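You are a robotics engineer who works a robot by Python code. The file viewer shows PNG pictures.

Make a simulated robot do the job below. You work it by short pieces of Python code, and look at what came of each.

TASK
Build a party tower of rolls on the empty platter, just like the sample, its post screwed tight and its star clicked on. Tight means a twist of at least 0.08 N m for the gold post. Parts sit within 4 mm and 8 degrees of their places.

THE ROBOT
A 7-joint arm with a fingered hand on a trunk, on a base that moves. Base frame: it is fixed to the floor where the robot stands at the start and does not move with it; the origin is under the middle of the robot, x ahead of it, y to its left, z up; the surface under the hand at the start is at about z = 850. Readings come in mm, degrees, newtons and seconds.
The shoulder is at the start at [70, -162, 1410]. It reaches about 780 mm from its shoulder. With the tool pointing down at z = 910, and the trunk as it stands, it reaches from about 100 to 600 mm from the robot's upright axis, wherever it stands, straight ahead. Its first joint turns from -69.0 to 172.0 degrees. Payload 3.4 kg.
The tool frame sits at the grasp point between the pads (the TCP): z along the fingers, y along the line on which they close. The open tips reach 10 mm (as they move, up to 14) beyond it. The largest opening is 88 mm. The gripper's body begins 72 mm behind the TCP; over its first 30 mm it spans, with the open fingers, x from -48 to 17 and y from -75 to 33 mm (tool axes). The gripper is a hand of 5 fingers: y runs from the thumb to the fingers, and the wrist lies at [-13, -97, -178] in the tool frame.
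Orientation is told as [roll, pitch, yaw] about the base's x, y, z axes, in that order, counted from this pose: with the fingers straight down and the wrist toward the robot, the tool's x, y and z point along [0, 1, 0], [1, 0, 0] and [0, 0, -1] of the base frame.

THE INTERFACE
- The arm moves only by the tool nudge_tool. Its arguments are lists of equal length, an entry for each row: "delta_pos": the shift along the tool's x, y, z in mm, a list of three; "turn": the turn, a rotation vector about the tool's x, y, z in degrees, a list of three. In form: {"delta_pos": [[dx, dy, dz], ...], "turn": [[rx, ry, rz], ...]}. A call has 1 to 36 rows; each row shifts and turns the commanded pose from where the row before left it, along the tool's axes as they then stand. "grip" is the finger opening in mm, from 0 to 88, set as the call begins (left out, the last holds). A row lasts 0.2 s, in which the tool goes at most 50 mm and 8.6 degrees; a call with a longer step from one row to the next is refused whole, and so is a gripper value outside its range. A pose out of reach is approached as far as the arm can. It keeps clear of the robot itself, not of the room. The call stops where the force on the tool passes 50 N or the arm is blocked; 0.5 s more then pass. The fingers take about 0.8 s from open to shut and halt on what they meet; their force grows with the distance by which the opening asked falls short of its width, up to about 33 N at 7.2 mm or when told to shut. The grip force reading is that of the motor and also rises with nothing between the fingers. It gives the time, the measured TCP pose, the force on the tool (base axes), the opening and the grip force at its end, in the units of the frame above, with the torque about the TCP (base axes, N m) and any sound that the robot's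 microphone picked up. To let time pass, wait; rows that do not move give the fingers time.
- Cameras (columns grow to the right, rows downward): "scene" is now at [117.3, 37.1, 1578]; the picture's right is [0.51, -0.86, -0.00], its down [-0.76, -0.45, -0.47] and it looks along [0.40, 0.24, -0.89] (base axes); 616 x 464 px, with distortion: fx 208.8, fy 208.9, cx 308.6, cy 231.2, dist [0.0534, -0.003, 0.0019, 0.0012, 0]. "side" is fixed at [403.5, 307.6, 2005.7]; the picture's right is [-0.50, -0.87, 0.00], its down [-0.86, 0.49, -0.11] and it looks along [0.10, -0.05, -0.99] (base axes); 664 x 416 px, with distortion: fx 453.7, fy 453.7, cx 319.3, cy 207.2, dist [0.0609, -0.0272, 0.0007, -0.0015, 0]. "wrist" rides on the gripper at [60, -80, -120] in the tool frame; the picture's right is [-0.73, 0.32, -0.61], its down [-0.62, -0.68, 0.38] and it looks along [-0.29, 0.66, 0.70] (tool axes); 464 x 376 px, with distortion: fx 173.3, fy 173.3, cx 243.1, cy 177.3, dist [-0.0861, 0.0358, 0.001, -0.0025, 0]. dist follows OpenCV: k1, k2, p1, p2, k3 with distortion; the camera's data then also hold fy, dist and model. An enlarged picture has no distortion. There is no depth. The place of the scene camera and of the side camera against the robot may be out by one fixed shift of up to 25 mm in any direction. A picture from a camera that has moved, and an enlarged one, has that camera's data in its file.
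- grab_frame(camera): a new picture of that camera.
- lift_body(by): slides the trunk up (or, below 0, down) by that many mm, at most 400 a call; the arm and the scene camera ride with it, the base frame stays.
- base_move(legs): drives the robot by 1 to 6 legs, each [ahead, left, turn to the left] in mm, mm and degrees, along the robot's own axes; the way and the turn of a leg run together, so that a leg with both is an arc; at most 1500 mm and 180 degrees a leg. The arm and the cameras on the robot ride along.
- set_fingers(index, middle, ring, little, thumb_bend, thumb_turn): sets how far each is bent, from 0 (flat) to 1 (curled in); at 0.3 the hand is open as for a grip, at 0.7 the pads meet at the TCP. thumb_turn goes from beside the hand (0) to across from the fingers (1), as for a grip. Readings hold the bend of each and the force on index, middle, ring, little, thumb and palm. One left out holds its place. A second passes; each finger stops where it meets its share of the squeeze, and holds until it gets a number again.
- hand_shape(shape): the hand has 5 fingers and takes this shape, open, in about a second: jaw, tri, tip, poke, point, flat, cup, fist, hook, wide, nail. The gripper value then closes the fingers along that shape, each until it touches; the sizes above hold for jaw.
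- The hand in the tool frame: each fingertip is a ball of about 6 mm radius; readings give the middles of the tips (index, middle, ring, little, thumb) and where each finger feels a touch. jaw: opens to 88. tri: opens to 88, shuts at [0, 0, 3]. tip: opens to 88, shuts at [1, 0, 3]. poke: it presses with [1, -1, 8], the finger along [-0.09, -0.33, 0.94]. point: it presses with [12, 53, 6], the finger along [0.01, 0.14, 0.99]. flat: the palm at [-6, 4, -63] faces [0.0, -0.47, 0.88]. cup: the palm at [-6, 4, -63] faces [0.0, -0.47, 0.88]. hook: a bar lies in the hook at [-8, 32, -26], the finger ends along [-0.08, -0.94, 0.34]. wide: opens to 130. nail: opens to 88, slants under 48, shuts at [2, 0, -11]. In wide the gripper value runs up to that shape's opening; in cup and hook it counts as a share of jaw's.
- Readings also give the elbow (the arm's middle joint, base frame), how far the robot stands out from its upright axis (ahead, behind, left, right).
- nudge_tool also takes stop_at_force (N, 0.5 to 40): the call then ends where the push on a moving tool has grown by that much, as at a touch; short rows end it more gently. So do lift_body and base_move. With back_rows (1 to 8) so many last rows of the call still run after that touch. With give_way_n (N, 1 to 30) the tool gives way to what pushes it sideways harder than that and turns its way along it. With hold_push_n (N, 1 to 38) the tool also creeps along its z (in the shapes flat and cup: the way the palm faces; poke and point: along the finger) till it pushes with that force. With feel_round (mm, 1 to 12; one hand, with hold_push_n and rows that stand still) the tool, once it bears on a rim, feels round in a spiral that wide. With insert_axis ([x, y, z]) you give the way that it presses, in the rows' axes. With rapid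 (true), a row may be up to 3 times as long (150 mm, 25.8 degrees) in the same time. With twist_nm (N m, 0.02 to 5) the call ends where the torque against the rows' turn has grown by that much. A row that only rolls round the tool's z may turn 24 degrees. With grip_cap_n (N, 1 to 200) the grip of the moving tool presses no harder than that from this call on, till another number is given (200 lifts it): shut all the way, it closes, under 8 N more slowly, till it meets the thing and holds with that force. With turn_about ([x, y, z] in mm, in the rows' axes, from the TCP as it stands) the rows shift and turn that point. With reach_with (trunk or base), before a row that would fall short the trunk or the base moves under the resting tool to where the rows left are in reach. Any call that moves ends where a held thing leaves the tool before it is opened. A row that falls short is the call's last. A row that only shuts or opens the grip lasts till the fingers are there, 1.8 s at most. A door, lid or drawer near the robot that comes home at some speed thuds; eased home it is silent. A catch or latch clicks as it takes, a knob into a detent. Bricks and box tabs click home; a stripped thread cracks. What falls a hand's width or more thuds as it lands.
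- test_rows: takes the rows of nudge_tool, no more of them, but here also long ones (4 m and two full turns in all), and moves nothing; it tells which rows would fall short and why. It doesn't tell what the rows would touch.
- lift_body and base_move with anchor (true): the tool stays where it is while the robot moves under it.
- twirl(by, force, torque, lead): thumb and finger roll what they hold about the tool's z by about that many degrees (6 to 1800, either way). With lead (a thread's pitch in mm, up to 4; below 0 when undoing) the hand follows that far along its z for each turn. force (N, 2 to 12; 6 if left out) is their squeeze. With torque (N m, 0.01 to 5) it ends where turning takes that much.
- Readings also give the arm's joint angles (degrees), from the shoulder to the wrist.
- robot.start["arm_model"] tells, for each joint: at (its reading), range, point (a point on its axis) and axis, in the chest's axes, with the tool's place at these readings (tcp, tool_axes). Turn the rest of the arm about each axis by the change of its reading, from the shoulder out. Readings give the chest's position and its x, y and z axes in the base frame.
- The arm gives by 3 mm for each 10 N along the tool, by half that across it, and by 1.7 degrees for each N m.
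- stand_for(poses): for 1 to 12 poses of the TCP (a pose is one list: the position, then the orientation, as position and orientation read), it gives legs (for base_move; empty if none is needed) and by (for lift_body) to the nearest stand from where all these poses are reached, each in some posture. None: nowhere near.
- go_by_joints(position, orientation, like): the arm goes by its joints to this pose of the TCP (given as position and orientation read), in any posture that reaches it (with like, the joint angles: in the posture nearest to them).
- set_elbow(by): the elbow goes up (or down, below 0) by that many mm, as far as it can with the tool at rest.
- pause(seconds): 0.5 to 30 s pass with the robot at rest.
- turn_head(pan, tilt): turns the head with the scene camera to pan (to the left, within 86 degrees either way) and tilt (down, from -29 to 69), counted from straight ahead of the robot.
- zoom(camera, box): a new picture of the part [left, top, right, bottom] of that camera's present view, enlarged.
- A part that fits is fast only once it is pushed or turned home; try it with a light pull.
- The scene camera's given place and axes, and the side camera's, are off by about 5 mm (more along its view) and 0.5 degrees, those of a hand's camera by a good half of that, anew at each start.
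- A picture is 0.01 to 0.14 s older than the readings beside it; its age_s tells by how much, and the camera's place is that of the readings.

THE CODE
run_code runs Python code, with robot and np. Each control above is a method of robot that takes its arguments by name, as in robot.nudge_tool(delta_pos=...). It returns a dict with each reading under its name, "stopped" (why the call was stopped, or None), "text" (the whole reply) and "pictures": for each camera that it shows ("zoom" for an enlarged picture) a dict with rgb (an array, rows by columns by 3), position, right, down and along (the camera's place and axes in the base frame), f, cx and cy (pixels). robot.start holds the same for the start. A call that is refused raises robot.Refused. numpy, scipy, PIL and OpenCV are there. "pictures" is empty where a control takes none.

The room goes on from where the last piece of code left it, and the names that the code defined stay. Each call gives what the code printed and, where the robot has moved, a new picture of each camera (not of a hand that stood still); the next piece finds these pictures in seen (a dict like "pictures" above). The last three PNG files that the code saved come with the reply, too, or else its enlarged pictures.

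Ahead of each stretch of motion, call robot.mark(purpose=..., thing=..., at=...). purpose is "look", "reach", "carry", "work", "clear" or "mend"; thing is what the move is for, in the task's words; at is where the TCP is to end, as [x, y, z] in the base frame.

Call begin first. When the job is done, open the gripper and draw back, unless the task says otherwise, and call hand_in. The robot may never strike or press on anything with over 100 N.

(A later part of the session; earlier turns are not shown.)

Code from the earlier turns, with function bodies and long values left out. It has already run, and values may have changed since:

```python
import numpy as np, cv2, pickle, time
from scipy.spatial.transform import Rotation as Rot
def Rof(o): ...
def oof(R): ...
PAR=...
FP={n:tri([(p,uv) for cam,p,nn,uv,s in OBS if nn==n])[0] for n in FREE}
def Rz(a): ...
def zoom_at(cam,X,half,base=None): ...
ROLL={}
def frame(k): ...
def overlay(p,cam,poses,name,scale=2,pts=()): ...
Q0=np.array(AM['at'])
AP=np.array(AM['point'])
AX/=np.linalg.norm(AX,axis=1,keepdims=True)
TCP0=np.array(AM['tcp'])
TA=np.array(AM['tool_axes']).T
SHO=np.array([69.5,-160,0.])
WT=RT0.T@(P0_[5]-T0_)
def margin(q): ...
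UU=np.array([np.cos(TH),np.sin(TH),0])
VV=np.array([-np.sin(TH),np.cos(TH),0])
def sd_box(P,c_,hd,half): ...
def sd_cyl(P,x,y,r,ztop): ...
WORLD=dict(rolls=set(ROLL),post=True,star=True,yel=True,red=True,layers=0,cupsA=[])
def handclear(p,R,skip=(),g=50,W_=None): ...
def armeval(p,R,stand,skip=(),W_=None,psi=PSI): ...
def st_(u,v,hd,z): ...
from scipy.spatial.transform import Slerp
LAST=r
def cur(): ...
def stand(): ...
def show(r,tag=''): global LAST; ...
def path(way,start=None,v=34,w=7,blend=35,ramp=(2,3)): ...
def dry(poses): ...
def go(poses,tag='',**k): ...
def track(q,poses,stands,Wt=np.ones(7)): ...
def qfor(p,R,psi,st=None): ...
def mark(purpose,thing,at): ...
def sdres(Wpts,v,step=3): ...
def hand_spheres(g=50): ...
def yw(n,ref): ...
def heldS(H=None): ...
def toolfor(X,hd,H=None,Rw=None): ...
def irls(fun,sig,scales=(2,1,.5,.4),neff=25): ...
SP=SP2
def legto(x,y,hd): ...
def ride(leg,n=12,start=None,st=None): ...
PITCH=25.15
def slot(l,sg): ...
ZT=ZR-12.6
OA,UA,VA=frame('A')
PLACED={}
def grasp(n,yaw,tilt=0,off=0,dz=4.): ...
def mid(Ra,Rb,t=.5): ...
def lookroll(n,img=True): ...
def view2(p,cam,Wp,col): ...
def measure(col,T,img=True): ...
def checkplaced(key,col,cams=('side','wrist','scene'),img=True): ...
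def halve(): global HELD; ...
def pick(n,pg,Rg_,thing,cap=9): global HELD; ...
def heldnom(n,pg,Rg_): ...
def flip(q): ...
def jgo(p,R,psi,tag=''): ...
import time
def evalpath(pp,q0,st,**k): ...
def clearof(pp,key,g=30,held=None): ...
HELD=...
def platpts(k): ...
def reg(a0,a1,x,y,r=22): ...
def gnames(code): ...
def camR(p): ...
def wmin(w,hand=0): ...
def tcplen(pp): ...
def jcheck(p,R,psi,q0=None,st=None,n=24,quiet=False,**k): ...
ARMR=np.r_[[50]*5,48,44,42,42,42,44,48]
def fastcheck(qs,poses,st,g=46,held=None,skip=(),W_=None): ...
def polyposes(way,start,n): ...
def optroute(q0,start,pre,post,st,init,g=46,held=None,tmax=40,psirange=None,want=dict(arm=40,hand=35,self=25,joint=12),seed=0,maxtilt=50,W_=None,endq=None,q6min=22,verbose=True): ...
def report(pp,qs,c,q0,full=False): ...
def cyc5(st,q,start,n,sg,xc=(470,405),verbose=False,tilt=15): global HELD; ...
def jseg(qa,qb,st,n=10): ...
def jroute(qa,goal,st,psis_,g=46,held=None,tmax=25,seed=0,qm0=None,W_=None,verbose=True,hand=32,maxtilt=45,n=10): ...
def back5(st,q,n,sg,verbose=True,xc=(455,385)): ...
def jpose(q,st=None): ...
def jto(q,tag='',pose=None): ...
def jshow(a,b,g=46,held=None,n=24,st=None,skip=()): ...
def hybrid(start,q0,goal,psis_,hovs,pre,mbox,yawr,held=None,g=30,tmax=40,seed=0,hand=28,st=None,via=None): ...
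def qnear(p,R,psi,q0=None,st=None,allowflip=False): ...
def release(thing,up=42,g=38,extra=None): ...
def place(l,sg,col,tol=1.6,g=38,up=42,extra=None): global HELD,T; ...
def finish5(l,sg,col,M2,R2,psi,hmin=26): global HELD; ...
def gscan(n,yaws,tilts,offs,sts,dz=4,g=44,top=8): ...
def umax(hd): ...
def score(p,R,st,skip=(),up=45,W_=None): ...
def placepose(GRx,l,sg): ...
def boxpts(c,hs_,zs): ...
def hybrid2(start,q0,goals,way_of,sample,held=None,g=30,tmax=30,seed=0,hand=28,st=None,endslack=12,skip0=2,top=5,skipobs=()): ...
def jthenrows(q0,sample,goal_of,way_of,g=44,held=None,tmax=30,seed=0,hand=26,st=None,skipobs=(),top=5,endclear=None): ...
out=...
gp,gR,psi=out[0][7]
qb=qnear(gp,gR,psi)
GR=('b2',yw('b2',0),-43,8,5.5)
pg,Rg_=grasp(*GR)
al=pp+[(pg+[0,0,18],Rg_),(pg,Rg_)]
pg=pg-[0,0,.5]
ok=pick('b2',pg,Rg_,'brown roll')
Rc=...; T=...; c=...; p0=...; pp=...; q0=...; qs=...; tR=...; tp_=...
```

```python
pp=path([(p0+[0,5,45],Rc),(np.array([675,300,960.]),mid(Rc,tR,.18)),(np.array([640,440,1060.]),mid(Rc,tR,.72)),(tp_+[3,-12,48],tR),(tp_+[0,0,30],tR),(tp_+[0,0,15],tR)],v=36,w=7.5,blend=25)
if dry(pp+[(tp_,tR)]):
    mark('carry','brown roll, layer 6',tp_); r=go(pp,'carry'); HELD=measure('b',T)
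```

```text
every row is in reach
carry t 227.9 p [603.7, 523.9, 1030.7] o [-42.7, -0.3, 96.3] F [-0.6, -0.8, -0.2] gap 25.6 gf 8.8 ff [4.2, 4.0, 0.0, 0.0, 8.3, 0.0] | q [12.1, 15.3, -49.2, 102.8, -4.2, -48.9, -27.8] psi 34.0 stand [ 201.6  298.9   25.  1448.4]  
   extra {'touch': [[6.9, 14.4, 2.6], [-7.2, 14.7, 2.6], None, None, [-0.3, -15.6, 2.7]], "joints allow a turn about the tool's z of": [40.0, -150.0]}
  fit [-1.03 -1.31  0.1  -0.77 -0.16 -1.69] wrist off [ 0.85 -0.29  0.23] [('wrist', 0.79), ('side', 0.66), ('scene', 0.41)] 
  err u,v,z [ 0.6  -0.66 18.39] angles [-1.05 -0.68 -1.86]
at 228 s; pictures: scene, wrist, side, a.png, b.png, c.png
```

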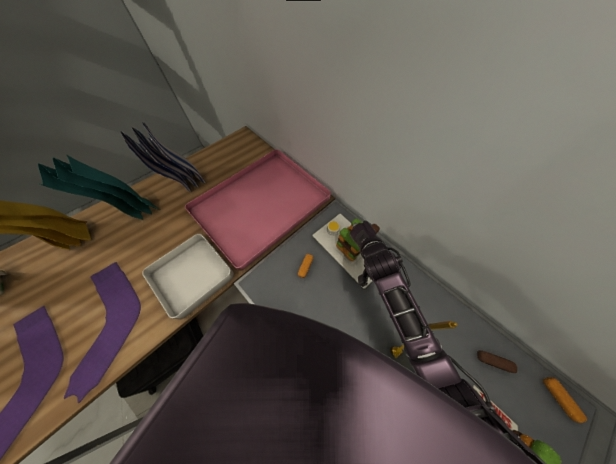

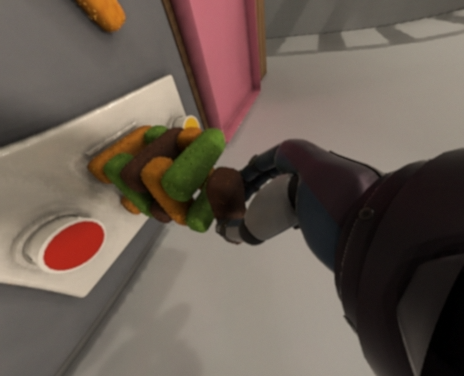

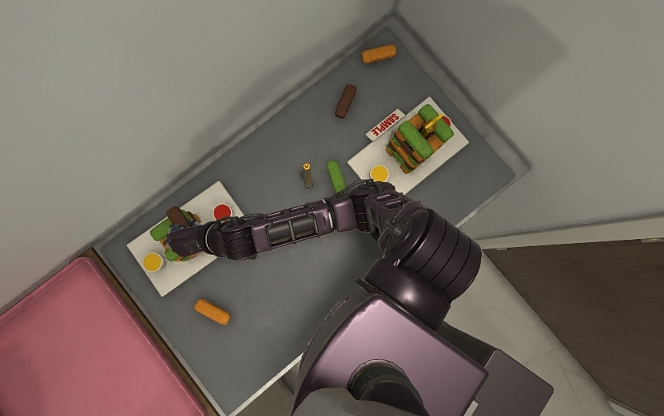

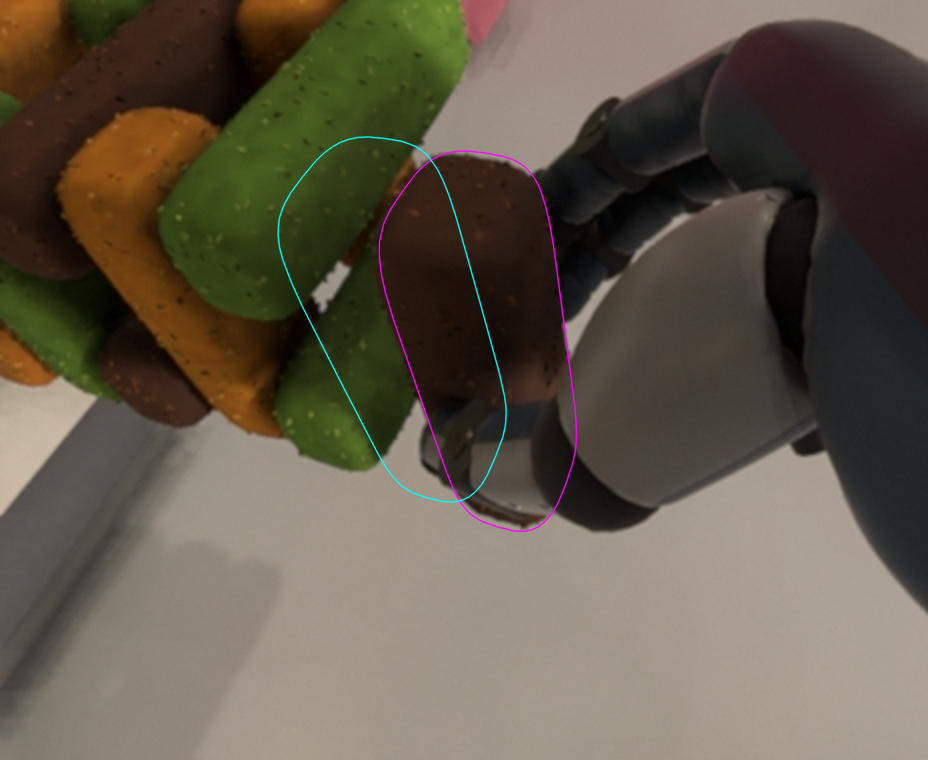

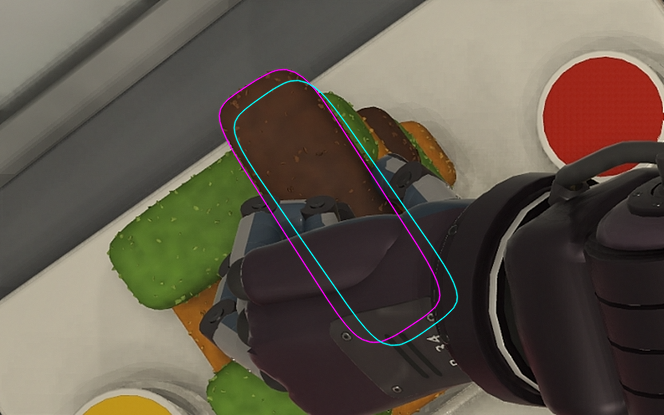

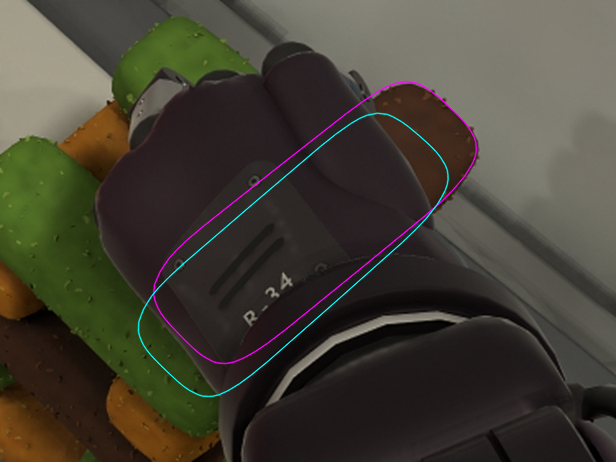

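```python
halve(); ok=place(6,-1,'b',up=50); print(ok)
PSI=np.radians(np.arange(-20,161,4.))
def score(p,R,st,skip=(),up=45,W_=None,lo=-20):
    ps=PSI[np.degrees(PSI)>=lo]
    e1=armeval(p,R,st,skip,W_,ps); e2=armeval(p+[0,0,up],R,st,skip,W_,ps)
    if e1 is None or e2 is None: return -99,0
    jm=np.minimum(e1['jm'],e2['jm']); sc=np.minimum(e1['sc'],e2['sc']); cl=np.minimum(e1['cl'],e2['cl']); s_=np.minimum(np.minimum(jm*3,sc+10),cl-8); k=s_.argmax()
    return round(float(s_[k])),round(np.degrees(ps[k]))
out=[]
for hd in (30,36,42,48):
  for v in (110,125,140,155,170):
    for z in (1448,1425,1400):
        st=st_(umax(hd)-3,v,hd,z)
        b1=max((min(score(*grasp('b1',yw('b1',0),tl,-8),st,('b1',))[0],score(*placepose(('b1',yw('b1',0),tl,-8),6,1),st,up=30)[0]),tl) for tl in (0,5,10,15))
        o1=max((min(score(*grasp('o1',yw('o1',0),tl,of),st,('o1',))[0],score(*placepose(('o1',yw('o1',0),tl,of),7,-1),st,up=25)[0]),tl,of) for tl in (5,10,15,20) for of in (0,8))
        out.append((min(b1[0],o1[0]),np.round(st),b1,o1))
out.sort(key=lambda o:-o[0])
for o in out[:14]: print(o)
print([o for o in out if o[1][3]==1448][:4])
```

```text
set t 229.7 p [604.6, 526.4, 1010.9] o [-43.3, -0.1, 96.9] F [0.2, 1.2, 0.5] gap 25.3 gf 9.0 ff [4.5, 4.3, 0.0, 0.0, 8.6, 0.0] | q [11.6, 14.8, -49.5, 99.0, -5.6, -45.1, -27.6] psi 34.0 stand [ 201.3  299.1   25.  1448.4] STOP: stopped in row 5: the force on the tool changed by as much as was asked; the commanded pose now lies on the row's line, as far along as the tool got
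   extra {'touch': [[7.1, 16.0, 2.9], [-6.7, 15.0, 2.7], None, None, [0.2, -15.7, 3.5]], "joints allow a turn about the tool's z of": [30.0, -150.0], 'stopped in row 5': "the force on the tool changed by as much as was asked; the commanded pose now lies on the row's line, as far along as the tool got"}
  fit [ 0.48  0.15  0.4  -0.52  1.39 -2.68] wrist off [ 1.2  -0.52  0.64] [('wrist', 0.56), ('side', 0.6), ('scene', 0.36)] 
  err u,v,z [ 1.39  1.38 -0.79] angles [-0.8   1.7  -2.84]
not released
False
(33, array([ 211.,  192.,   30., 1400.]), (33, 10), (34, 20, 0))
(33, array([ 209.,  207.,   30., 1400.]), (33, 10), (35, 20, 8))
(33, array([ 201.,  176.,   36., 1425.]), (33, 10), (38, 20, 8))
(33, array([ 201.,  176.,   36., 1400.]), (33, 10), (40, 20, 8))
(33, array([ 198.,  190.,   36., 1425.]), (33, 10), (36, 10, 0))
(33, array([ 198.,  190.,   36., 1400.]), (33, 10), (40, 20, 8))
(33, array([ 196.,  205.,   36., 1425.]), (33, 10), (34, 10, 8))
(33, array([ 196.,  205.,   36., 1400.]), (33, 10), (38, 10, 0))
(33, array([ 191.,  159.,   42., 1425.]), (33, 10), (45, 15, 0))
(33, array([ 191.,  159.,   42., 1400.]), (33, 10), (45, 15, 0))
(33, array([ 189.,  174.,   42., 1448.]), (33, 10), (38, 5, 0))
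(33, array([ 189.,  174.,   42., 1425.]), (33, 10), (42, 10, 8))
(33, array([ 189.,  174.,   42., 1400.]), (33, 10), (44, 15, 8))
(33, array([ 186.,  188.,   42., 1425.]), (33, 10), (37, 10, 8))
[(33, array([ 189.,  174.,   42., 1448.]), (33, 10), (38, 5, 0)), (33, array([ 179.,  157.,   48., 1448.]), (33, 10), (39, 5, 8)), (31, array([ 196.,  205.,   36., 1448.]), (33, 10), (31, 5, 8)), (31, array([ 186.,  188.,   42., 1448.]), (33, 10), (31, 5, 8))]
at 230 s; pictures: scene, wrist, side, 771_zoom.png, 773_zoom.png, 775_zoom.png
```

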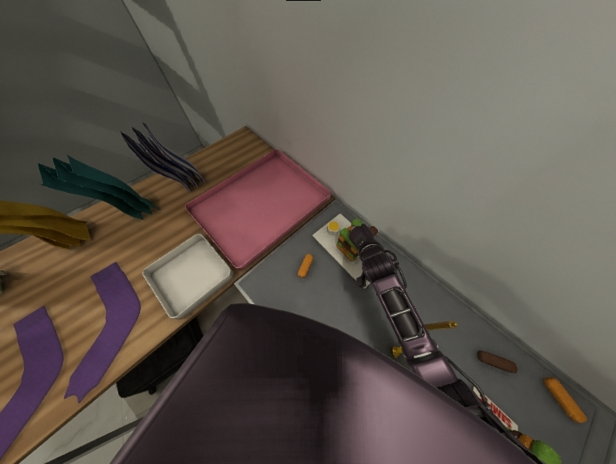

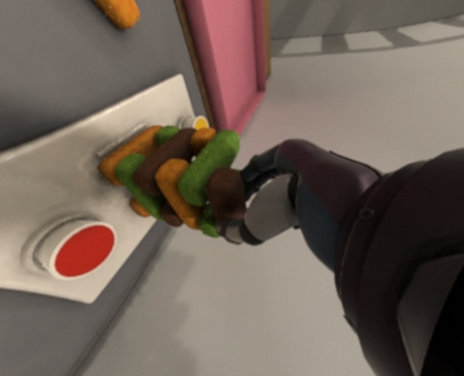

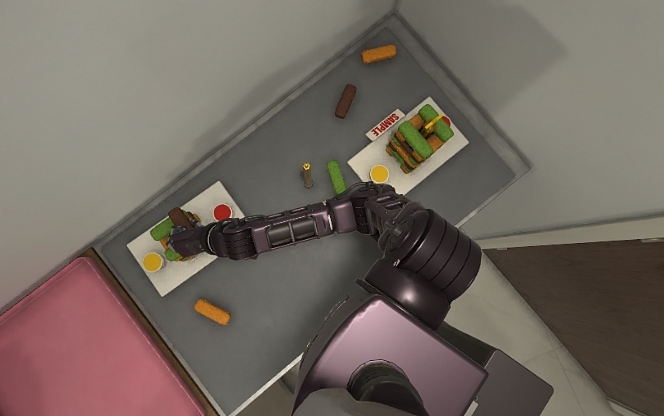

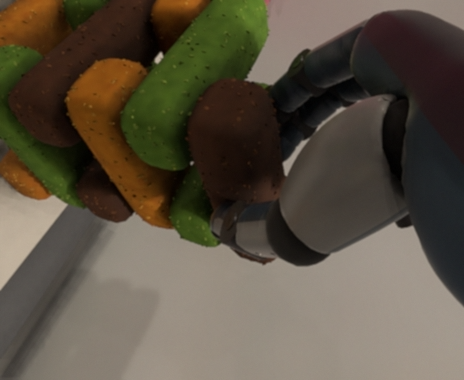

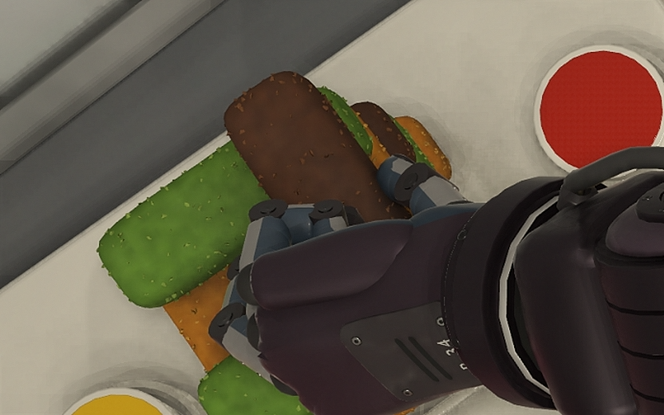

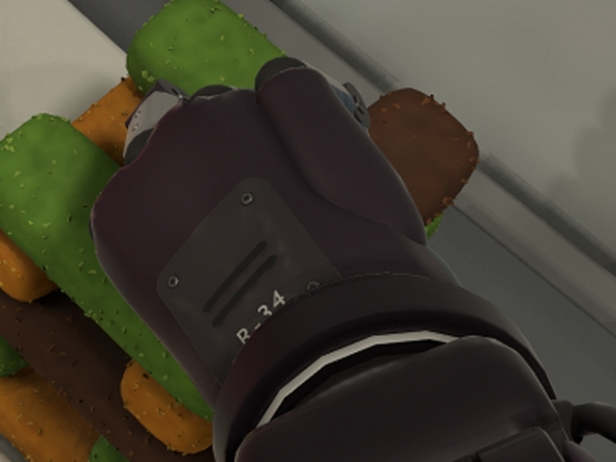

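```python
T=slot(6,-1); Wp=SP@Rz(T[3]).T+T[:3]; vs=[]
for cam in ('side','scene','wrist'):
    p=zoom_at(cam,T[:3],62)
    try:
        v=view2(p,cam,Wp,'b'); vs.append(v)
        x,e_=irls(lambda x:sdres(SP@Rz(T[3]+x[3]).T+T[:3]+x[0]*UA+x[1]*VA+[0,0,x[2]+.3],v),(3,3,.4,4)); print(cam,x,e_,round(len(v[2])/v[3]))
    except Exception as ex: print(cam,ex)
    p=dict(p); p['rgb']=np.clip((p['rgb']/255.)**.7*255,0,255).astype(np.uint8)
    overlay(p,cam,[T]+list(PLACED.values()),{'side':'a','scene':'b','wrist':'c'}[cam]+'.png',1.6)
```

```text
side [ 1.19  0.29 -0.   -0.53] 0.59 115
scene [ 1.02  0.63  0.   -2.32] 0.36 162
wrist [0.56 0.47 0.16 1.04] 0.76 123
at 230 s; pictures: a.png, b.png, c.png
```

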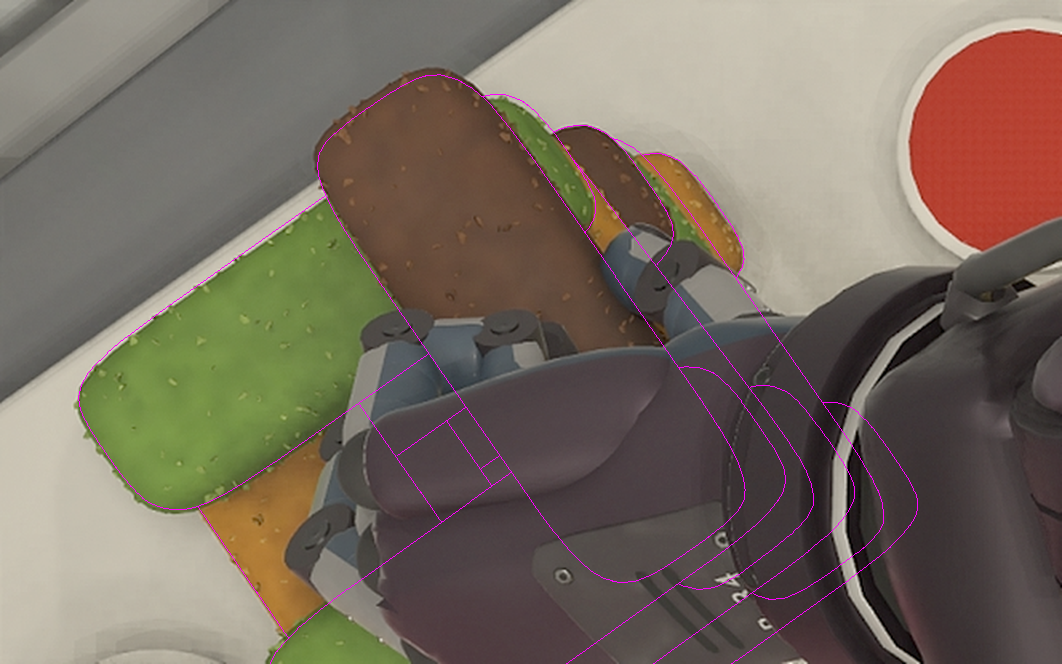

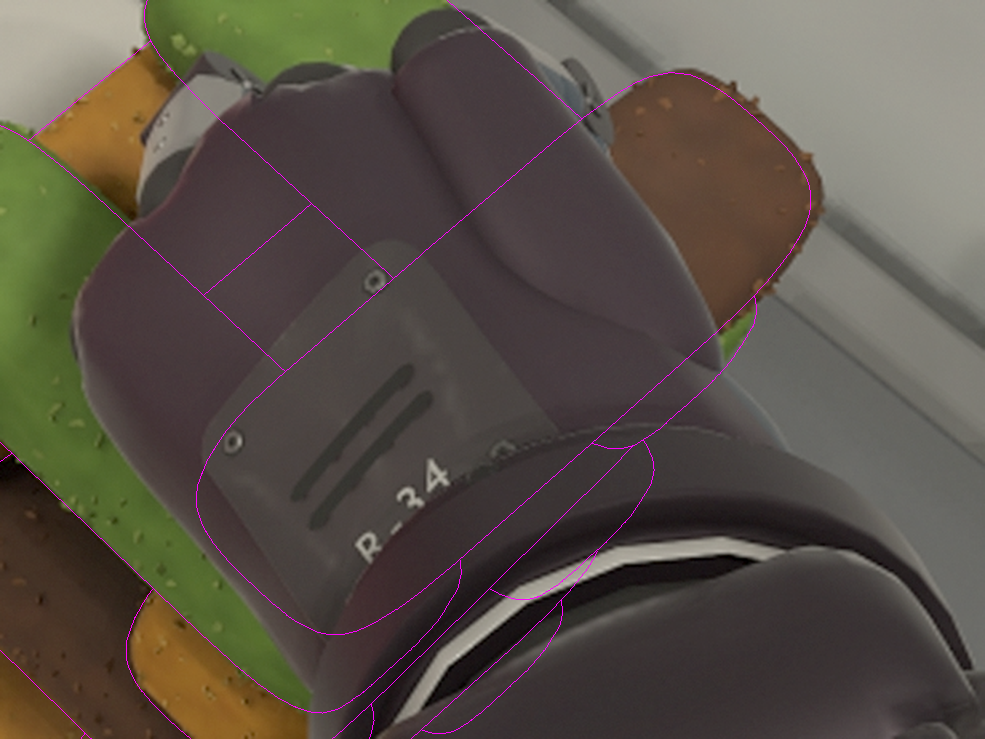

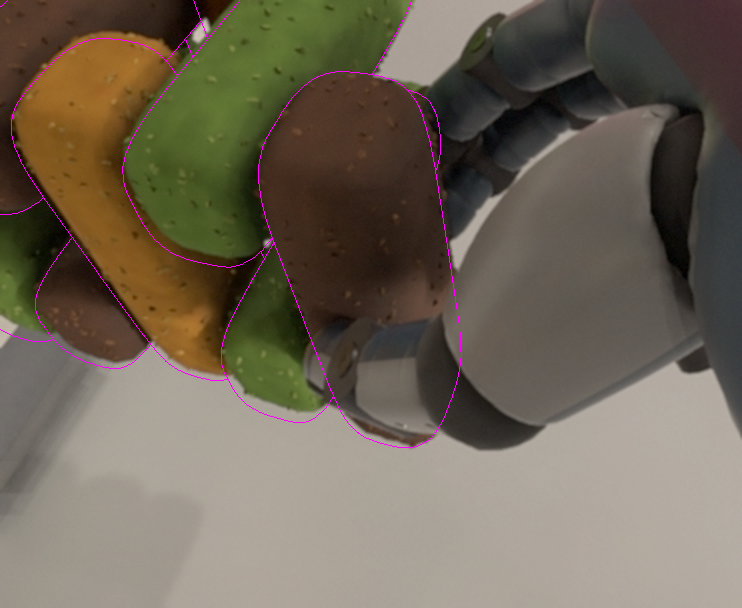

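```python
PLACED['s6-']=slot(6,-1)+np.r_[1.1*UA+.4*VA,0]
def table_(p,R,st,skip=(),psl=range(60,161,10)):
    e=armeval(p,R,st,skip,None,np.radians(np.array(list(psl),float)))
    if e is None: print('   far'); return
    for k,ps in enumerate(psl): print('   ',ps,np.round(e['q'][k]),'jm',round(e['jm'][k]),'cl',round(e['cl'][k]),e['cw'][k],'self',round(e['sc'][k]),np.round(e['El'][k]))
for E in ((189,174,42,1448),(191,170,41,1420)):
    print(E)
    for nm_,(p_,R_),sk in (('b1',grasp('b1',yw('b1',0),10,-8),('b1',)),('p6',placepose(('b1',yw('b1',0),10,-8),6,1),()),('o1',grasp('o1',yw('o1',0),10,4),('o1',)),('p7',placepose(('o1',yw('o1',0),10,4),7,-1),())):
        print(' ',nm_); table_(p_,R_,E,sk,range(70,161,15))
```

```text
(189, 174, 42, 1448)
  b1
    70 [-11.  45.  -5.  50. 114. -30. -66.] jm 48 cl -16 sstar self 94 [ 481.  -70. 1227.]
    85 [ -9.  51. -21.  50. 136. -24. -75.] jm 28 cl -1 sstar self 100 [ 498.  -76. 1243.]
    100 [ -5.  56. -38.  50. 163. -20. -90.] jm 1 cl 14 sstar self 107 [ 517.  -76. 1259.]
    115 [   4.   60.  -59.   50. -165.  -20. -110.] jm -1 cl 27 sstar self 113 [ 537.  -70. 1273.]
    130 [  15.   62.  -83.   50. -137.  -24. -126.] jm 27 cl 37 sstar self 119 [ 556.  -58. 1283.]
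    145 [  27.   61. -107.   50. -115.  -29. -135.] jm 37 cl 42 sample self 124 [ 573.  -42. 1290.]
    160 [  37.   58. -130.   50.  -99.  -36. -139.] jm 17 cl 45 sample self 122 [ 587.  -21. 1293.]
  p6
    70 [ 59.   3. -72.  25. 100. -46. -50.] jm 23 cl 41 wallB self 34 [ 540.  291. 1295.]
    85 [ 62.   3. -87.  25. 116. -42. -52.] jm 23 cl 41 wallB self 35 [ 544.  292. 1302.]
    100 [  65.    3. -102.   25.  132.  -40.  -54.] jm 23 cl 41 wallB self 35 [ 546.  295. 1310.]
    115 [  67.    2. -117.   25.  150.  -38.  -59.] jm 14 cl 41 wallB self 34 [ 547.  300. 1317.]
    130 [  70.    1. -131.   25.  169.  -36.  -64.] jm -5 cl 41 wallB self 32 [ 546.  305. 1323.]
    145 [  72.   -2. -146.   25. -172.  -36.  -70.] jm -8 cl 41 wallB self 30 [ 543.  311. 1328.]
    160 [  73.   -4. -161.   25. -153.  -37.  -75.] jm -14 cl 41 wallB self 28 [ 538.  317. 1332.]
  o1
    70 [ -5.  46.  -5.  32.  91. -11.  -8.] jm 30 cl -3 sstar self 100 [ 501.  -56. 1230.]
    85 [ -4.  50. -20.  32. 111.  -6. -14.] jm 30 cl 6 sstar self 103 [ 510.  -60. 1239.]
    100 [ -1.  53. -37.  32. 167.  -3. -55.] jm -3 cl 14 sstar self 107 [ 520.  -61. 1248.]
    115 [   4.   56.  -56.   32. -121.   -5. -113.] jm 30 cl 21 sstar self 110 [ 530.  -59. 1256.]
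    130 [  10.   57.  -75.   32.  -96.  -10. -124.] jm 30 cl 27 sstar self 113 [ 541.  -53. 1262.]
    145 [  17.   58.  -96.   32.  -82.  -14. -124.] jm 30 cl 33 sstar self 116 [ 551.  -45. 1266.]
    160 [  24.   56. -116.   32.  -71.  -18. -120.] jm 30 cl 37 sstar self 119 [ 559.  -35. 1267.]
  p7
    70 [ 51.   9. -79.  75.  13. -84. 108.] jm -3 cl 113 post self 44 [ 541.  250. 1256.]
    85 [ 59.   9. -93.  75.  23. -81. 118.] jm 0 cl 143 post self 45 [ 559.  263. 1288.]
    100 [  68.    8. -106.   75.   33.  -76.  127.] jm 5 cl 161 s6- self 43 [ 568.  280. 1322.]
    115 [  75.    5. -120.   75.   42.  -70.  135.] jm 11 cl 161 s6- self 39 [ 567.  300. 1356.]
    130 [  82.   -0. -132.   75.   50.  -63.  142.] jm 15 cl 161 s6- self 32 [ 557.  322. 1387.]
    145 [  88.   -7. -144.   75.   58.  -55.  149.] jm 3 cl 161 s6- self 22 [ 538.  344. 1413.]
    160 [  92.  -14. -156.   75.   65.  -46.  155.] jm -9 cl 161 s6- self 11 [ 511.  365. 1432.]
(191, 170, 41, 1420)
  b1
    70 [-17.  47.  -1.  62. 102. -29. -51.] jm 49 cl -9 sstar self 93 [ 471.  -98. 1210.]
    85 [-16.  54. -15.  62. 121. -21. -58.] jm 43 cl 5 sstar self 101 [ 492. -106. 1233.]
    100 [-10.  61. -33.  62. 152. -15. -77.] jm 12 cl 20 sstar self 108 [ 516. -106. 1254.]
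    115 [   1.   66.  -57.   62. -164.  -14. -110.] jm 0 cl 33 sstar self 116 [ 541.  -98. 1272.]
    130 [  19.   68.  -86.   62. -128.  -19. -135.] jm 36 cl 40 sample self 123 [ 565.  -82. 1287.]
    145 [  37.   67. -116.   62. -106.  -27. -144.] jm 28 cl 44 sample self 129 [ 586.  -61. 1296.]
    160 [  50.   62. -141.   62.  -92.  -35. -147.] jm 6 cl 48 sample self 126 [ 604.  -34. 1300.]
  p6
    70 [ 60.   6. -72.  35.  93. -47. -40.] jm 29 cl 41 wallB self 39 [ 556.  271. 1273.]
    85 [ 64.   6. -87.  35. 109. -43. -41.] jm 29 cl 41 wallB self 40 [ 563.  273. 1286.]
    100 [  68.    6. -102.   35.  125.  -38.  -45.] jm 29 cl 41 wallB self 40 [ 567.  278. 1299.]
    115 [  72.    5. -117.   35.  144.  -35.  -50.] jm 20 cl 41 wallB self 39 [ 568.  285. 1312.]
    130 [  75.    2. -131.   35.  165.  -33.  -58.] jm -1 cl 41 wallB self 36 [ 565.  294. 1324.]
    145 [  78.   -1. -146.   35. -173.  -32.  -67.] jm -9 cl 41 wallB self 33 [ 560.  304. 1334.]
    160 [  80.   -4. -160.   35. -152.  -34.  -76.] jm -13 cl 41 wallB self 28 [ 552.  315. 1341.]
  o1
    70 [-15.  48.   2.  50.  52. -16.  33.] jm 48 cl 8 sstar self 96 [ 479.  -96. 1214.]
    85 [-14.  54. -12.  50.  46. -11.  53.] jm 48 cl 18 sstar self 101 [ 495. -103. 1231.]
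    100 [-11.  59. -29.  50.  22.  -7.  91.] jm 48 cl 29 sstar self 107 [ 512. -104. 1248.]
    115 [ -3.  64. -50.  50. -25.  -7. 151.] jm 21 cl 38 sstar self 113 [ 531. -100. 1263.]
    130 [   9.   66.  -75.   50.  -47.  -11. -173.] jm -1 cl 46 sstar self 119 [ 550.  -90. 1274.]
    145 [  24.   67. -102.   50.  -52.  -16. -154.] jm 18 cl 53 sstar self 124 [ 568.  -75. 1282.]
    160 [  37.   64. -127.   50.  -51.  -22. -141.] jm 20 cl 55 sample self 127 [ 583.  -56. 1285.]
  p7
    70 [ 53.   8. -78.  78.  15. -88. 107.] jm -7 cl 94 post self 43 [ 547.  249. 1239.]
    85 [ 62.   9. -92.  78.  25. -84. 117.] jm -3 cl 127 post self 44 [ 565.  261. 1273.]
    100 [  71.    7. -105.   78.   35.  -79.  126.] jm 2 cl 161 s6- self 42 [ 574.  276. 1310.]
    115 [  79.    4. -118.   78.   44.  -72.  134.] jm 9 cl 161 s6- self 38 [ 573.  295. 1346.]
    130 [  86.   -1. -131.   78.   53.  -65.  141.] jm 16 cl 161 s6- self 31 [ 562.  316. 1379.]
    145 [  92.   -7. -143.   78.   61.  -56.  147.] jm 4 cl 161 s6- self 21 [ 541.  337. 1407.]
    160 [  96.  -15. -154.   78.   68.  -47.  153.] jm -7 cl 161 s6- self 10 [ 513.  358. 1428.]
at 230 s; pictures: none, as the robot has not moved
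```

```python
from scipy.interpolate import BSpline
R00=Rof([0,0,0]); KX=[np.array([[0,-a[2],a[1]],[a[2],0,-a[0]],[-a[1],a[0],0]]) for a in AX]; KX2=[k@k for k in KX]
def bfk(Q):
    N=len(Q); R=np.tile(np.eye(3),(N,1,1)); t=np.zeros((N,3)); P=np.empty((N,7,3)); A=np.empty((N,7,3)); th=np.radians(Q-Q0); s_,c_=np.sin(th),1-np.cos(th)
    for i in range(7):
        P[:,i]=R@AP[i]+t; A[:,i]=R@AX[i]; R=R@(np.eye(3)+s_[:,i,None,None]*KX[i]+c_[:,i,None,None]*KX2[i]); t=P[:,i]-R@AP[i]
    return R@TCP0+t,R@TA,P,A
def bRof(O): return (Rot.from_euler('xyz',O.reshape(-1,3),degrees=True).as_matrix()@R00).reshape(O.shape[:-1]+(3,3))
assert np.allclose(bRof(np.array([[15,-8,40.]]))[0],Rof([15,-8,40]))
def btrack(q0,Pw,Rw,st):
    Rb=Rz(st[2]); Pc=(Pw-[st[0],st[1],st[3]])@Rb; Rc=Rb.T@Rw; N,K=Pw.shape[:2]; Q=np.tile(np.array(q0,float),(N,1)); out=np.empty((N,K,7)); EL=np.empty((N,K,3)); ER=np.empty((N,K))
    for k in range(K):
        for it in range(2):
            p,R,P,A=bfk(Q); D=Rc[:,k]@R.transpose(0,2,1); e=np.c_[(Pc[:,k]-p)/300,.5*np.stack([D[:,2,1]-D[:,1,2],D[:,0,2]-D[:,2,0],D[:,1,0]-D[:,0,1]],1)]
            en=np.linalg.norm(e,axis=1); e*=np.minimum(1,.1/(en+1e-9))[:,None]
            J=np.concatenate([np.cross(A,p[:,None]-P)/300,A],2).transpose(0,2,1); Wi=1/(1+np.maximum(0,(12-margin(Q))/3)**2); Jw=J*Wi[:,None]
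            Q=Q+np.degrees((Jw.transpose(0,2,1)@np.linalg.solve(Jw@J.transpose(0,2,1)+1e-4*np.eye(6),e[...,None]))[...,0])
        out[:,k]=Q; EL[:,k]=P[:,3]; ER[:,k]=en*300
    return out,EL,ER
def bobst(P,skip=(),W_=None):
    W_=W_ or WORLD; OB=frame('B')[0]; D={}; D['wallR']=P@VV+343; D['wallB']=827-P@UU; D['table']=P[...,2]-ZT+np.maximum(0,285-P@UU)
    D['sample']=sd_box(P,OB+[0,0,101],PAR['Bh'],np.array([45,45,101])); D['sstar']=sd_box(P,OB+[0,0,239],PAR['Bh'],np.array([12,23,41]))
    D['platterB']=sd_box(P,OB+[0,0,12],PAR['Bh'],np.array([24,125,23]))
    if W_['post']: D['post']=sd_cyl(P,PAR['px'],PAR['py'],8.5,PAR['pz'])
    if W_['star']: D['star']=sd_cyl(P,*FP['star'][:2],20,FP['star'][2])
    L=max(int(k[1]) for k in PLACED); full=L if 's%d+'%L in PLACED else L-1
    D['tower']=sd_box(P,OA+[0,0,full*PITCH/2],PAR['Ah'],np.array([45,45,full*PITCH/2])); D['cups']=sd_box(P,OA+[0,0,12],PAR['Ah'],np.array([24,125,23]))
    if full<L: x=PLACED['s%d-'%L]; D['top']=sd_box(P,x[:3],x[3],np.array([38,8.7,5.6]))-7
    for n in W_['rolls']:
        if n not in skip: D[n]=sd_box(P,ROLL[n][:3],ROLL[n][3],np.array([38,8.7,5.6]))-7
    return {k:v for k,v in D.items() if k not in skip}
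def splinepath(C,K):
    n=C.shape[-2]; kn=np.r_[[0]*3,np.linspace(0,1,n-2),[1]*3]; Bm=BSpline.design_matrix(np.linspace(0,1-1e-9,K),kn,3).toarray(); return Bm@C
def p6(p,R): return np.r_[p,oof(R)]
def bplan(q0,fixed0,vias,fixed1,st=None,g=46,held=None,iters=22,N=120,seed=0,want=(40,32,22,12),endq=None,maxtilt=50,skip=(),K=48,sig0=(40,50,35,14,14,22),tail=(),W_=None,ramp0=.25):
    """B-spline through control poses (x,y,z,roll,pitch,yaw); vias are optimised; tail: extra poses only tracked for the arm"""
    st=st or stand(); rg=np.random.default_rng(seed); F0_,V_,F1_=np.array(fixed0,float),np.array(vias,float),np.array(fixed1,float); mean=V_.copy(); sig=np.tile(sig0,(len(V_),1)).astype(float)
    S=hand_spheres(g); S=S if held is None else np.vstack([S,held]); Rb=Rz(st[2]); o=np.array([st[0],st[1],st[3]]); t=np.linspace(0,1,7)[:,None]; best=None
    def ev(V):
        n=len(V); X=splinepath(np.concatenate([np.tile(F0_,(n,1,1)),V,np.tile(F1_,(n,1,1))],1),K); Xa=X if not len(tail) else np.concatenate([X,np.tile(np.array(tail,float),(n,1,1))],1)
        Rw=bRof(Xa[...,3:]); Q,El,ER=btrack(q0,Xa[...,:3],Rw,st); ix=np.r_[np.arange(1,K,2),np.arange(K,Xa.shape[1])].astype(int); ih=np.arange(1,K,2)
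        W=(Xa[:,ix,:3]+Rw[:,ix]@WT-o)@Rb; E=El[:,ix]; C=np.concatenate([SHO+(E[:,:,None]-SHO)*t[2:],E[:,:,None]+(W-E)[:,:,None]*t],2)
        sc=(np.minimum(sd_box(C,np.array([40,0,-20]),0,np.array([115,80,90])),sd_box(C,np.array([-110,0,-500]),0,np.array([90,125,500])))-ARMR+8).min((1,2))
        W2=dict(W_ or WORLD); W2['rolls']=(); arm=np.min([(v_-ARMR).min((1,2)) for v_ in bobst(C@Rb.T+o,skip,W2).values()],0)
        Hs=S[:,:3]@Rw[:,ih].transpose(0,1,3,2)+X[:,ih,None,:3]; hand=np.min([(v_-S[:,3]).min(2) for v_ in bobst(Hs,skip,W_).values()],0)
        d0=np.linalg.norm(X[:,ih,:3]-X[:,:1,:3],axis=2); d1=np.linalg.norm(X[:,ih,:3]-X[:,-1:,:3],axis=2); hw=np.minimum(want[1],np.minimum(hand[:,:1]-3+d0*ramp0,hand[:,-1:]-3+d1*ramp0))
        dp=np.linalg.norm(np.diff(X[...,:3],axis=1),axis=2); da=np.degrees(np.arccos(np.clip((np.einsum('nkij,nkij->nk',Rw[:,1:K],Rw[:,:K-1])-1)/2,-1,1))); dq=np.abs(np.diff(Q[:,:K],axis=1))
        rows_=np.maximum(np.maximum(dp/44,da/7.7),dq.max(2)/15).sum(1); jm=margin(Q); jm0=margin(np.array(q0,float)); jv=np.maximum(0,np.minimum(want[3],jm0-1+np.arange(Q.shape[1])[:,None]*1.)-jm).max((1,2))
        J=rows_*.6+dp.sum(1)/80+da.sum(1)/40+dq.sum((1,2))/70+np.maximum(0,rows_-31)*2+np.maximum(0,want[0]-arm)*.6+np.maximum(0,hw-hand).max(1)*.8+np.maximum(0,want[2]-sc)*.4+jv*1.+np.maximum(0,ER.max(1)-3)*.5
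        J+=np.maximum(0,np.degrees(np.arccos(np.clip(-Rw[...,2,2],-1,1))).max(1)-maxtilt)*.3
        if endq is not None: J+=endq(Q[:,-1])
        return np.nan_to_num(J,nan=1e4),X,Q
    for it in range(iters):
        V=mean+sig*rg.standard_normal((N,)+mean.shape); V[0]=mean
        if best is not None: V[1]=best[1]
        J,X,Q=ev(V); od=np.argsort(J)
        if best is None or J[od[0]]<best[0]: best=(J[od[0]],V[od[0]].copy(),X[od[0]],Q[od[0]])
        el=V[od[:max(6,N//8)]]; sig=.45*sig+.55*np.sqrt(((el-mean)**2).mean(0)); mean=el.mean(0)
    print('J',round(best[0],1),'vias',np.round(best[1]).tolist(),'qend',np.round(best[3][-1]))
    return dict(J=best[0],V=best[1],C=np.vstack([F0_,best[1],F1_]),Q=best[3])
def torows(C,q0,st=None,v=44,w=7.7,ramp=(2,3),dqmax=15,vend=None):
    st=st or stand(); X=splinepath(np.array(C,float),240); Rw=bRof(X[:,3:]); Q=btrack(q0,X[None,:,:3],Rw[None],st)[0][0]; RR=Rot.from_matrix(Rw)
    dp=np.linalg.norm(np.diff(X[:,:3],axis=0),axis=1); ds=np.maximum(np.maximum(dp/v,np.degrees((RR[:-1].inv()*RR[1:]).magnitude())/w),np.abs(np.diff(Q,axis=0)).max(1)/dqmax)+1e-9; s_=np.r_[0,np.cumsum(ds)]; n=1
    while True:
        wt=np.array([min(1,(i+1)/(ramp[0]+1),(n-i)/(ramp[1]+1)) for i in range(n)])
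        if wt.sum()>=s_[-1]: break
        n+=1
    ss=np.minimum(np.cumsum(wt)/wt.sum()*s_[-1],s_[-1]); Rr=Slerp(s_,RR)(ss).as_matrix()
    return [(np.array([np.interp(t,s_,X[:,j]) for j in range(3)]),Rr[i]) for i,t in enumerate(ss)]
def verify(pp,q0,st=None,g=46,held=None,skip=(),full=False):
    st=st or stand(); qs=track(q0,pp,[st]*len(pp)); c=fastcheck(qs,pp,st,g,held,skip); report(pp,qs,c,np.array(q0,float),full); return qs,c
E=(190,172,41.5,1448); t0=time.time()
pb1,Rb1=grasp('b1',yw('b1',0),10,-8); pp6,Rp6=placepose(('b1',yw('b1',0),10,-8),6,1); up=lambda p,R,z:p6(p+[0,0,z],R)
qb1=flip(qfor(pb1,Rb1,135,E)); print(np.round(qb1))
HELD0=HELD; HELD=heldnom('b1',pb1,Rb1); hS=heldS(); HELD=HELD0
pl=bplan(qb1,[up(pb1,Rb1,0),up(pb1,Rb1,40),up(pb1,Rb1,80)],[[700,170,1100,10,0,55],[670,400,1110,10,0,80]],[up(pp6,Rp6,75),up(pp6,Rp6,40),up(pp6,Rp6,15)],E,30,hS,skip=('b1',),tail=[up(pp6,Rp6,7),up(pp6,Rp6,0)])
print(time.time()-t0); pp=torows(pl['C'],qb1,E); qs,c=verify(pp,qb1,E,30,hS,('b1',),True)
```

```text
[ 21.  62. -93.  51.  53.  25.  49.]
J 26.1 vias [[707.0, 259.0, 994.0, 3.0, 2.0, 65.0], [644.0, 428.0, 1062.0, 11.0, 1.0, 85.0]] qend [ 59.   0. -69.  20.  98. -47. -53.]
8.986050844192505
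19 rows len 657 arm 41 wallB 17 hand 8 table 0 self 38 joint 28 dq 13 q6 3 qend [ 59.   5. -72.  31.  96. -46. -44.]
0 [725.  33. 887.] [10.  0. 37.] [ 20.  64. -91.  56.  54.  23.  47.] 44 sample 8 table 122
1 [725.  35. 914.] [10.  0. 37.] [ 20.  70. -88.  65.  56.  19.  42.] 54 sample 34 table 124
2 [723.  59. 946.] [ 9.  0. 40.] [ 21.  76. -83.  77.  59.  11.  35.] 70 sample 51 sample 126
3 [720.  98. 962.] [ 8.  1. 45.] [ 21.  76. -78.  84.  61.   3.  28.] 84 sstar 50 wallB 126
4 [716. 138. 972.] [ 7.  1. 50.] [ 23.  75. -74.  88.  59.  -5.  25.] 94 sstar 45 wallB 127
5 [711. 179. 982.] [ 6.  1. 55.] [ 28.  72. -74.  91.  58. -11.  22.] 91 wallB 42 wallB 129
6 [705. 219. 991.] [ 6.  2. 60.] [ 33.  69. -75.  92.  60. -17.  18.] 83 wallB 40 wallB 131
7 [ 698.  259. 1002.] [ 6.  2. 65.] [ 38.  65. -76.  93.  62. -22.  14.] 76 wallB 34 post 127
8 [ 688.  298. 1013.] [ 6.  2. 69.] [ 42.  61. -77.  93.  65. -27.   9.] 70 wallB 39 post 123
9 [ 677.  337. 1026.] [ 7.  2. 74.] [ 46.  56. -78.  92.  69. -31.   5.] 65 wallB 46 wallB 119
10 [ 665.  375. 1039.] [ 8.  1. 78.] [ 50.  52. -78.  90.  73. -34.   1.] 60 wallB 50 wallB 113
11 [ 653.  413. 1051.] [ 9.  1. 82.] [ 53.  46. -78.  87.  77. -38.  -3.] 55 wallB 54 wallB 106
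12 [ 642.  452. 1062.] [10.  1. 86.] [ 56.  40. -78.  82.  80. -41.  -7.] 51 wallB 49 s6- 97
13 [ 632.  492. 1070.] [10.  0. 89.] [ 58.  33. -78.  75.  83. -43. -11.] 47 wallB 34 s6- 86
14 [ 623.  532. 1075.] [10.  0. 92.] [ 60.  25. -77.  66.  86. -45. -17.] 44 wallB 34 s6- 73
15 [ 615.  570. 1071.] [10.  0. 95.] [ 62.  16. -76.  53.  90. -47. -26.] 42 wallB 39 s6- 57
16 [ 613.  584. 1053.] [10.  0. 96.] [ 61.  10. -74.  42.  93. -47. -35.] 41 wallB 30 s6- 47
17 [ 613.  585. 1035.] [10.  0. 96.] [ 60.   6. -73.  35.  95. -46. -41.] 41 wallB 19 s5+ 41
18 [ 613.  585. 1028.] [10.  0. 96.] [ 59.   5. -72.  31.  96. -46. -44.] 41 wallB 11 s5- 38
at 230 s; pictures: none, as the robot has not moved
```

```python
p0,Rc=cur(); q0=np.array(LAST['joint angles']); pr=p0+[0,0,55]; qr=track(q0,[(p0+[0,0,z_],Rc) for z_ in (15,30,45,55)],[stand()]*4)[-1]
leg=legto(*E[:3]); ps,ss=ride(leg,12,(pr,Rc)); print(leg,np.round(ps[-1][0]),np.round(oof(ps[-1][1])))
for (p_,R_),s_ in list(zip(ps,ss))[::2]:
    c=fastcheck([qr],[(p_,R_)],s_,38); print(np.round(p_),round(c['arm'][0]),c['armw'],round(c['hand'][0]),c['handw'],'column gap',round(285-(s_[0]*UU[0]+s_[1]*UU[1]-20*np.cos(np.radians(s_[2]-9.5))+125*np.sin(np.radians(s_[2]-9.5)))))
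s1=ps[-1]
for seed,vias in ((0,[[650,400,1100,0,0,85],[710,190,1050,8,0,55]]),(1,[[600,400,1150,-10,0,85],[700,200,1100,8,0,55]])):
    pl1=bplan(qr,[p6(*s1)],vias,[up(pb1,Rb1,110),up(pb1,Rb1,70),up(pb1,Rb1,38)],E,46,None,skip=('b1',),tail=[up(pb1,Rb1,19),up(pb1,Rb1,0)],seed=seed)
    pp=torows(pl1['C'],qr,E); qs,c=verify(pp,qr,E,46,None,('b1',),seed==1)
```

```text
[-79.4, -100.4, 16.5] [ 512.  505. 1066.] [-43.  -0. 113.]
[ 605.  526. 1066.] 92 ['post'] 34 ['s6-'] column gap 23
[ 587.  524. 1066.] 93 ['post'] 34 ['s6-'] column gap 25
[ 570.  522. 1066.] 95 ['post'] 35 ['s6-'] column gap 26
[ 553.  518. 1066.] 96 ['post'] 40 ['s6-'] column gap 25
[ 537.  513. 1066.] 98 ['post'] 48 ['s6-'] column gap 24
[ 520.  508. 1066.] 89 ['sstar'] 58 ['s6-'] column gap 22
J 29.3 vias [[626.0, 472.0, 1101.0, -40.0, -9.0, 132.0], [667.0, 232.0, 1051.0, 4.0, -24.0, 73.0]] qend [ 15.  61. -82.  51.  42.  23.  54.]
19 rows len 595 arm 40 sstar 2 hand 32 post 5 self 64 joint 27 dq 14 q6 4 qend [ 12.  70. -76.  65.  46.  17.  49.]
J 29.2 vias [[610.0, 458.0, 1090.0, -37.0, -5.0, 134.0], [681.0, 251.0, 1071.0, -3.0, -22.0, 82.0]] qend [ 16.  62. -84.  51.  44.  23.  53.]
19 rows len 592 arm 39 sstar 2 hand 36 post 5 self 64 joint 27 dq 15 q6 1 qend [ 13.  70. -78.  65.  48.  17.  47.]
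0 [ 522.  500. 1068.] [-43.  -1. 115.] [ 16.  19. -49. 110.   3. -54. -30.] 72 sstar 62 s6- 64
1 [ 541.  488. 1072.] [-41.  -2. 118.] [ 18.  25. -48. 110.  13. -51. -33.] 55 sstar 58 s6- 75
2 [ 570.  464. 1078.] [-37.  -4. 121.] [ 21.  33. -48. 111.  28. -45. -36.] 39 sstar 54 s6- 89
3 [ 599.  432. 1080.] [-33.  -7. 120.] [ 22.  42. -47. 110.  42. -40. -39.] 45 sstar 57 post 102
4 [ 622.  395. 1080.] [-27.  -9. 115.] [ 21.  49. -45. 109.  53. -35. -39.] 62 sstar 38 post 111
5 [ 639.  360. 1077.] [-22. -11. 109.] [ 18.  55. -43. 109.  59. -31. -37.] 78 sstar 36 post 118
6 [ 652.  327. 1073.] [-17. -13. 102.] [ 13.  60. -40. 109.  64. -27. -35.] 90 post 42 post 121
7 [ 662.  295. 1068.] [-13. -14.  94.] [  8.  64. -38. 108.  68. -22. -31.] 98 sstar 52 post 121
8 [ 672.  263. 1061.] [ -9. -14.  87.] [  3.  68. -36. 107.  71. -16. -27.] 99 sstar 59 post 121
9 [ 681.  229. 1053.] [ -5. -14.  79.] [ -3.  72. -35. 106.  75. -11. -24.] 96 wallR 70 post 121
10 [ 690.  196. 1044.] [ -2. -13.  72.] [ -7.  76. -35. 104.  80.  -5. -21.] 88 wallR 74 wallB 121
11 [ 695.  172. 1036.] [  0. -12.  67.] [ -2.  80. -46. 102.  82.   1. -16.] 87 wallR 71 wallB 124
12 [ 702.  144. 1026.] [  3. -10.  60.] [  1.  82. -52.  99.  79.   6.  -7.] 85 wallR 68 wallB 124
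13 [ 709.  110. 1012.] [ 5. -8. 53.] [  1.  83. -56.  95.  75.   8.   4.] 82 sstar 64 wallB 124
14 [716.  78. 995.] [ 7. -5. 46.] [  3.  83. -61.  90.  68.  10.  18.] 78 sstar 59 wallB 124
15 [722.  50. 974.] [ 9. -2. 41.] [  7.  81. -68.  83.  59.  11.  33.] 76 sstar 54 sample 124
16 [724.  35. 946.] [10. -0. 38.] [ 11.  76. -74.  75.  53.  14.  42.] 64 sample 48 sample 123
17 [725.  33. 925.] [10. -0. 37.] [ 12.  72. -77.  68.  49.  16.  46.] 56 sample 46 sample 122
18 [725.  33. 914.] [10.  0. 37.] [ 13.  70. -78.  65.  48.  17.  47.] 54 sample 42 table 122
at 230 s; pictures: none, as the robot has not moved
```

```python
q6r=track(pl['Q'][-1],[(pp6+[0,0,z_],Rp6) for z_ in (15,30,45)],[E]*3)[-1]; print(np.round(q6r))
svP=dict(PLACED); PLACED['s6+']=slot(6,1); svW=set(WORLD['rolls']); WORLD['rolls']=svW-{'b1'}
for tl,of in ((5,4),(12,4)):
    GRo=('o1',yw('o1',0),tl,of); po,Ro=grasp(*GRo); pp7,Rp7=placepose(GRo,7,-1); print(GRo,handclear(po,Ro,('o1',),46)[:2])
    pl3=bplan(q6r,[up(pp6,Rp6,45)],[[640,420,1100,5,0,80],[720,120,1060,5,-10,35]],[up(po,Ro,120),up(po,Ro,75),up(po,Ro,38)],E,46,None,skip=('o1',),tail=[up(po,Ro,19),up(po,Ro,0)],iters=18)
    pp=torows(pl3['C'],q6r,E); qs,c=verify(pp,q6r,E,46,None,('o1',))
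    HELD0=HELD; HELD=heldnom('o1',po,Ro); hS=heldS(); HELD=HELD0; qo=pl3['Q'][-1]
    pl4=bplan(qo,[up(po,Ro,0),up(po,Ro,40),up(po,Ro,80)],[[720,120,1060,5,-10,15],[640,400,1110,5,-15,15]],[up(pp7,Rp7,60),up(pp7,Rp7,35),up(pp7,Rp7,15)],E,30,hS,skip=('o1',),tail=[up(pp7,Rp7,7),up(pp7,Rp7,0)],iters=22)
    pp=torows(pl4['C'],qo,E); qs,c=verify(pp,qo,E,30,hS,('o1',))
PLACED.clear(); PLACED.update(svP); WORLD['rolls']=svW
```

```text
[ 61.  10. -74.  43.  92. -47. -34.]
('o1', np.float64(-15.993397049777656), 5, 4) [(20.9, 'wallB', 17), (37.2, 'table', 21)]
J 43.6 vias [[681.0, 472.0, 1087.0, 9.0, 12.0, 84.0], [593.0, 153.0, 984.0, 1.0, 19.0, 30.0]] qend [  8.  58. -67.  39. -29.  -7. 160.]
21 rows len 766 arm 36 wallB 1 hand 21 wallB 20 self 52 joint 17 dq 13 q6 14 qend [ 11.  69. -77.  56. -16. -14. 155.]
J 33.1 vias [[696.0, 160.0, 905.0, 32.0, 30.0, 2.0], [642.0, 417.0, 1045.0, 20.0, 28.0, 1.0]] qend [  81.   -3. -130.   70.   55.  -66.  134.]
21 rows len 770 arm 45 sstar 0 hand 5 table 0 self 29 joint 13 dq 13 q6 7 qend [  83.   -2. -129.   73.   55.  -68.  134.]
('o1', np.float64(-15.993397049777656), 12, 4) [(22.5, 'wallB', 17), (35.6, 'table', 21)]
J 47.9 vias [[649.0, 423.0, 1083.0, 7.0, -13.0, 104.0], [698.0, 173.0, 997.0, 7.0, -18.0, 52.0]] qend [ 13.  57. -83.  31.  84.  13.  62.]
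25 rows len 749 arm 38 wallB 2 hand 22 wallB 24 self 53 joint 25 dq 22 q6 5 qend [ 19.  69. -94.  52. 122.  16.  30.]
J 58.0 vias [[708.0, 154.0, 1087.0, 27.0, -12.0, 10.0], [671.0, 452.0, 1085.0, 25.0, -34.0, 4.0]] qend [ 30.  -2. -44.  76. 165.  82. -97.]
24 rows len 803 arm 32 sstar 0 hand -1 table 0 self 22 joint -7 dq 16 q6 10 qend [ 30.  -3. -43.  79. 164.  84. -99.]
at 230 s; pictures: none, as the robot has not moved
```

```python
release('brown roll, layer 6',up=55,g=38)
sv=PLACED['s6-'].copy(); PLACED['s6-']=slot(6,-1); checkplaced('s6-','b',img=False); PLACED['s6-']=sv
E=(188,178,41.5,1448); leg=legto(*E[:3]); ps,ss=ride(leg,8); q0=np.array(LAST['joint angles'])
cs=[fastcheck([q0],[x],s_,38) for x,s_ in zip(ps,ss)]; print(leg,min(c['arm'][0] for c in cs),min(c['hand'][0] for c in cs))
if min(c['arm'][0] for c in cs)>50 and min(c['hand'][0] for c in cs)>25:
    mark('reach','brown roll',pb1); r=show(robot.base_move(legs=[leg]),'base')
```

```text
release t 232.2 p [604.8, 526.7, 1066.4] o [-43.3, 0.0, 96.9] F [-0.5, -0.8, -0.6] gap 38.7 gf 0.0 ff [0.0, 0.0, 0.0, 0.1, 0.0, 0.0] | q [14.4, 15.9, -49.2, 109.2, -1.8, -56.2, -29.1] psi 35.0 stand [ 201.4  299.2   25.  1448.4]  
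   extra {"joints allow a turn about the tool's z of": [40.0, -150.0]}
  placed s6- side [ 1.28  0.27 -0.   -0.41] 0.5 102
  placed s6- wrist [ 1.09 -0.09 -0.47  1.36] 0.91 177
  placed s6- scene [ 2.21 -0.5   0.01  1.38] 0.46 101
[-77.9, -94.3, 16.5] 89.98074693926313 34.98244884717689
base t 234.0 p [509.8, 511.7, 1065.1] o [-43.3, 0.0, 113.6] F [0.9, 0.8, -0.4] gap 38.7 gf 0.2 ff [0.0, 0.0, 0.1, 0.0, 0.1, 0.0] | q [14.3, 16.0, -49.1, 109.3, -1.7, -56.2, -29.1] psi 36.0 stand [ 186.7  178.8   41.7 1448.2]
at 234 s; pictures: scene, wrist, side, 785_zoom.png, 787_zoom.png, 789_zoom.png
```

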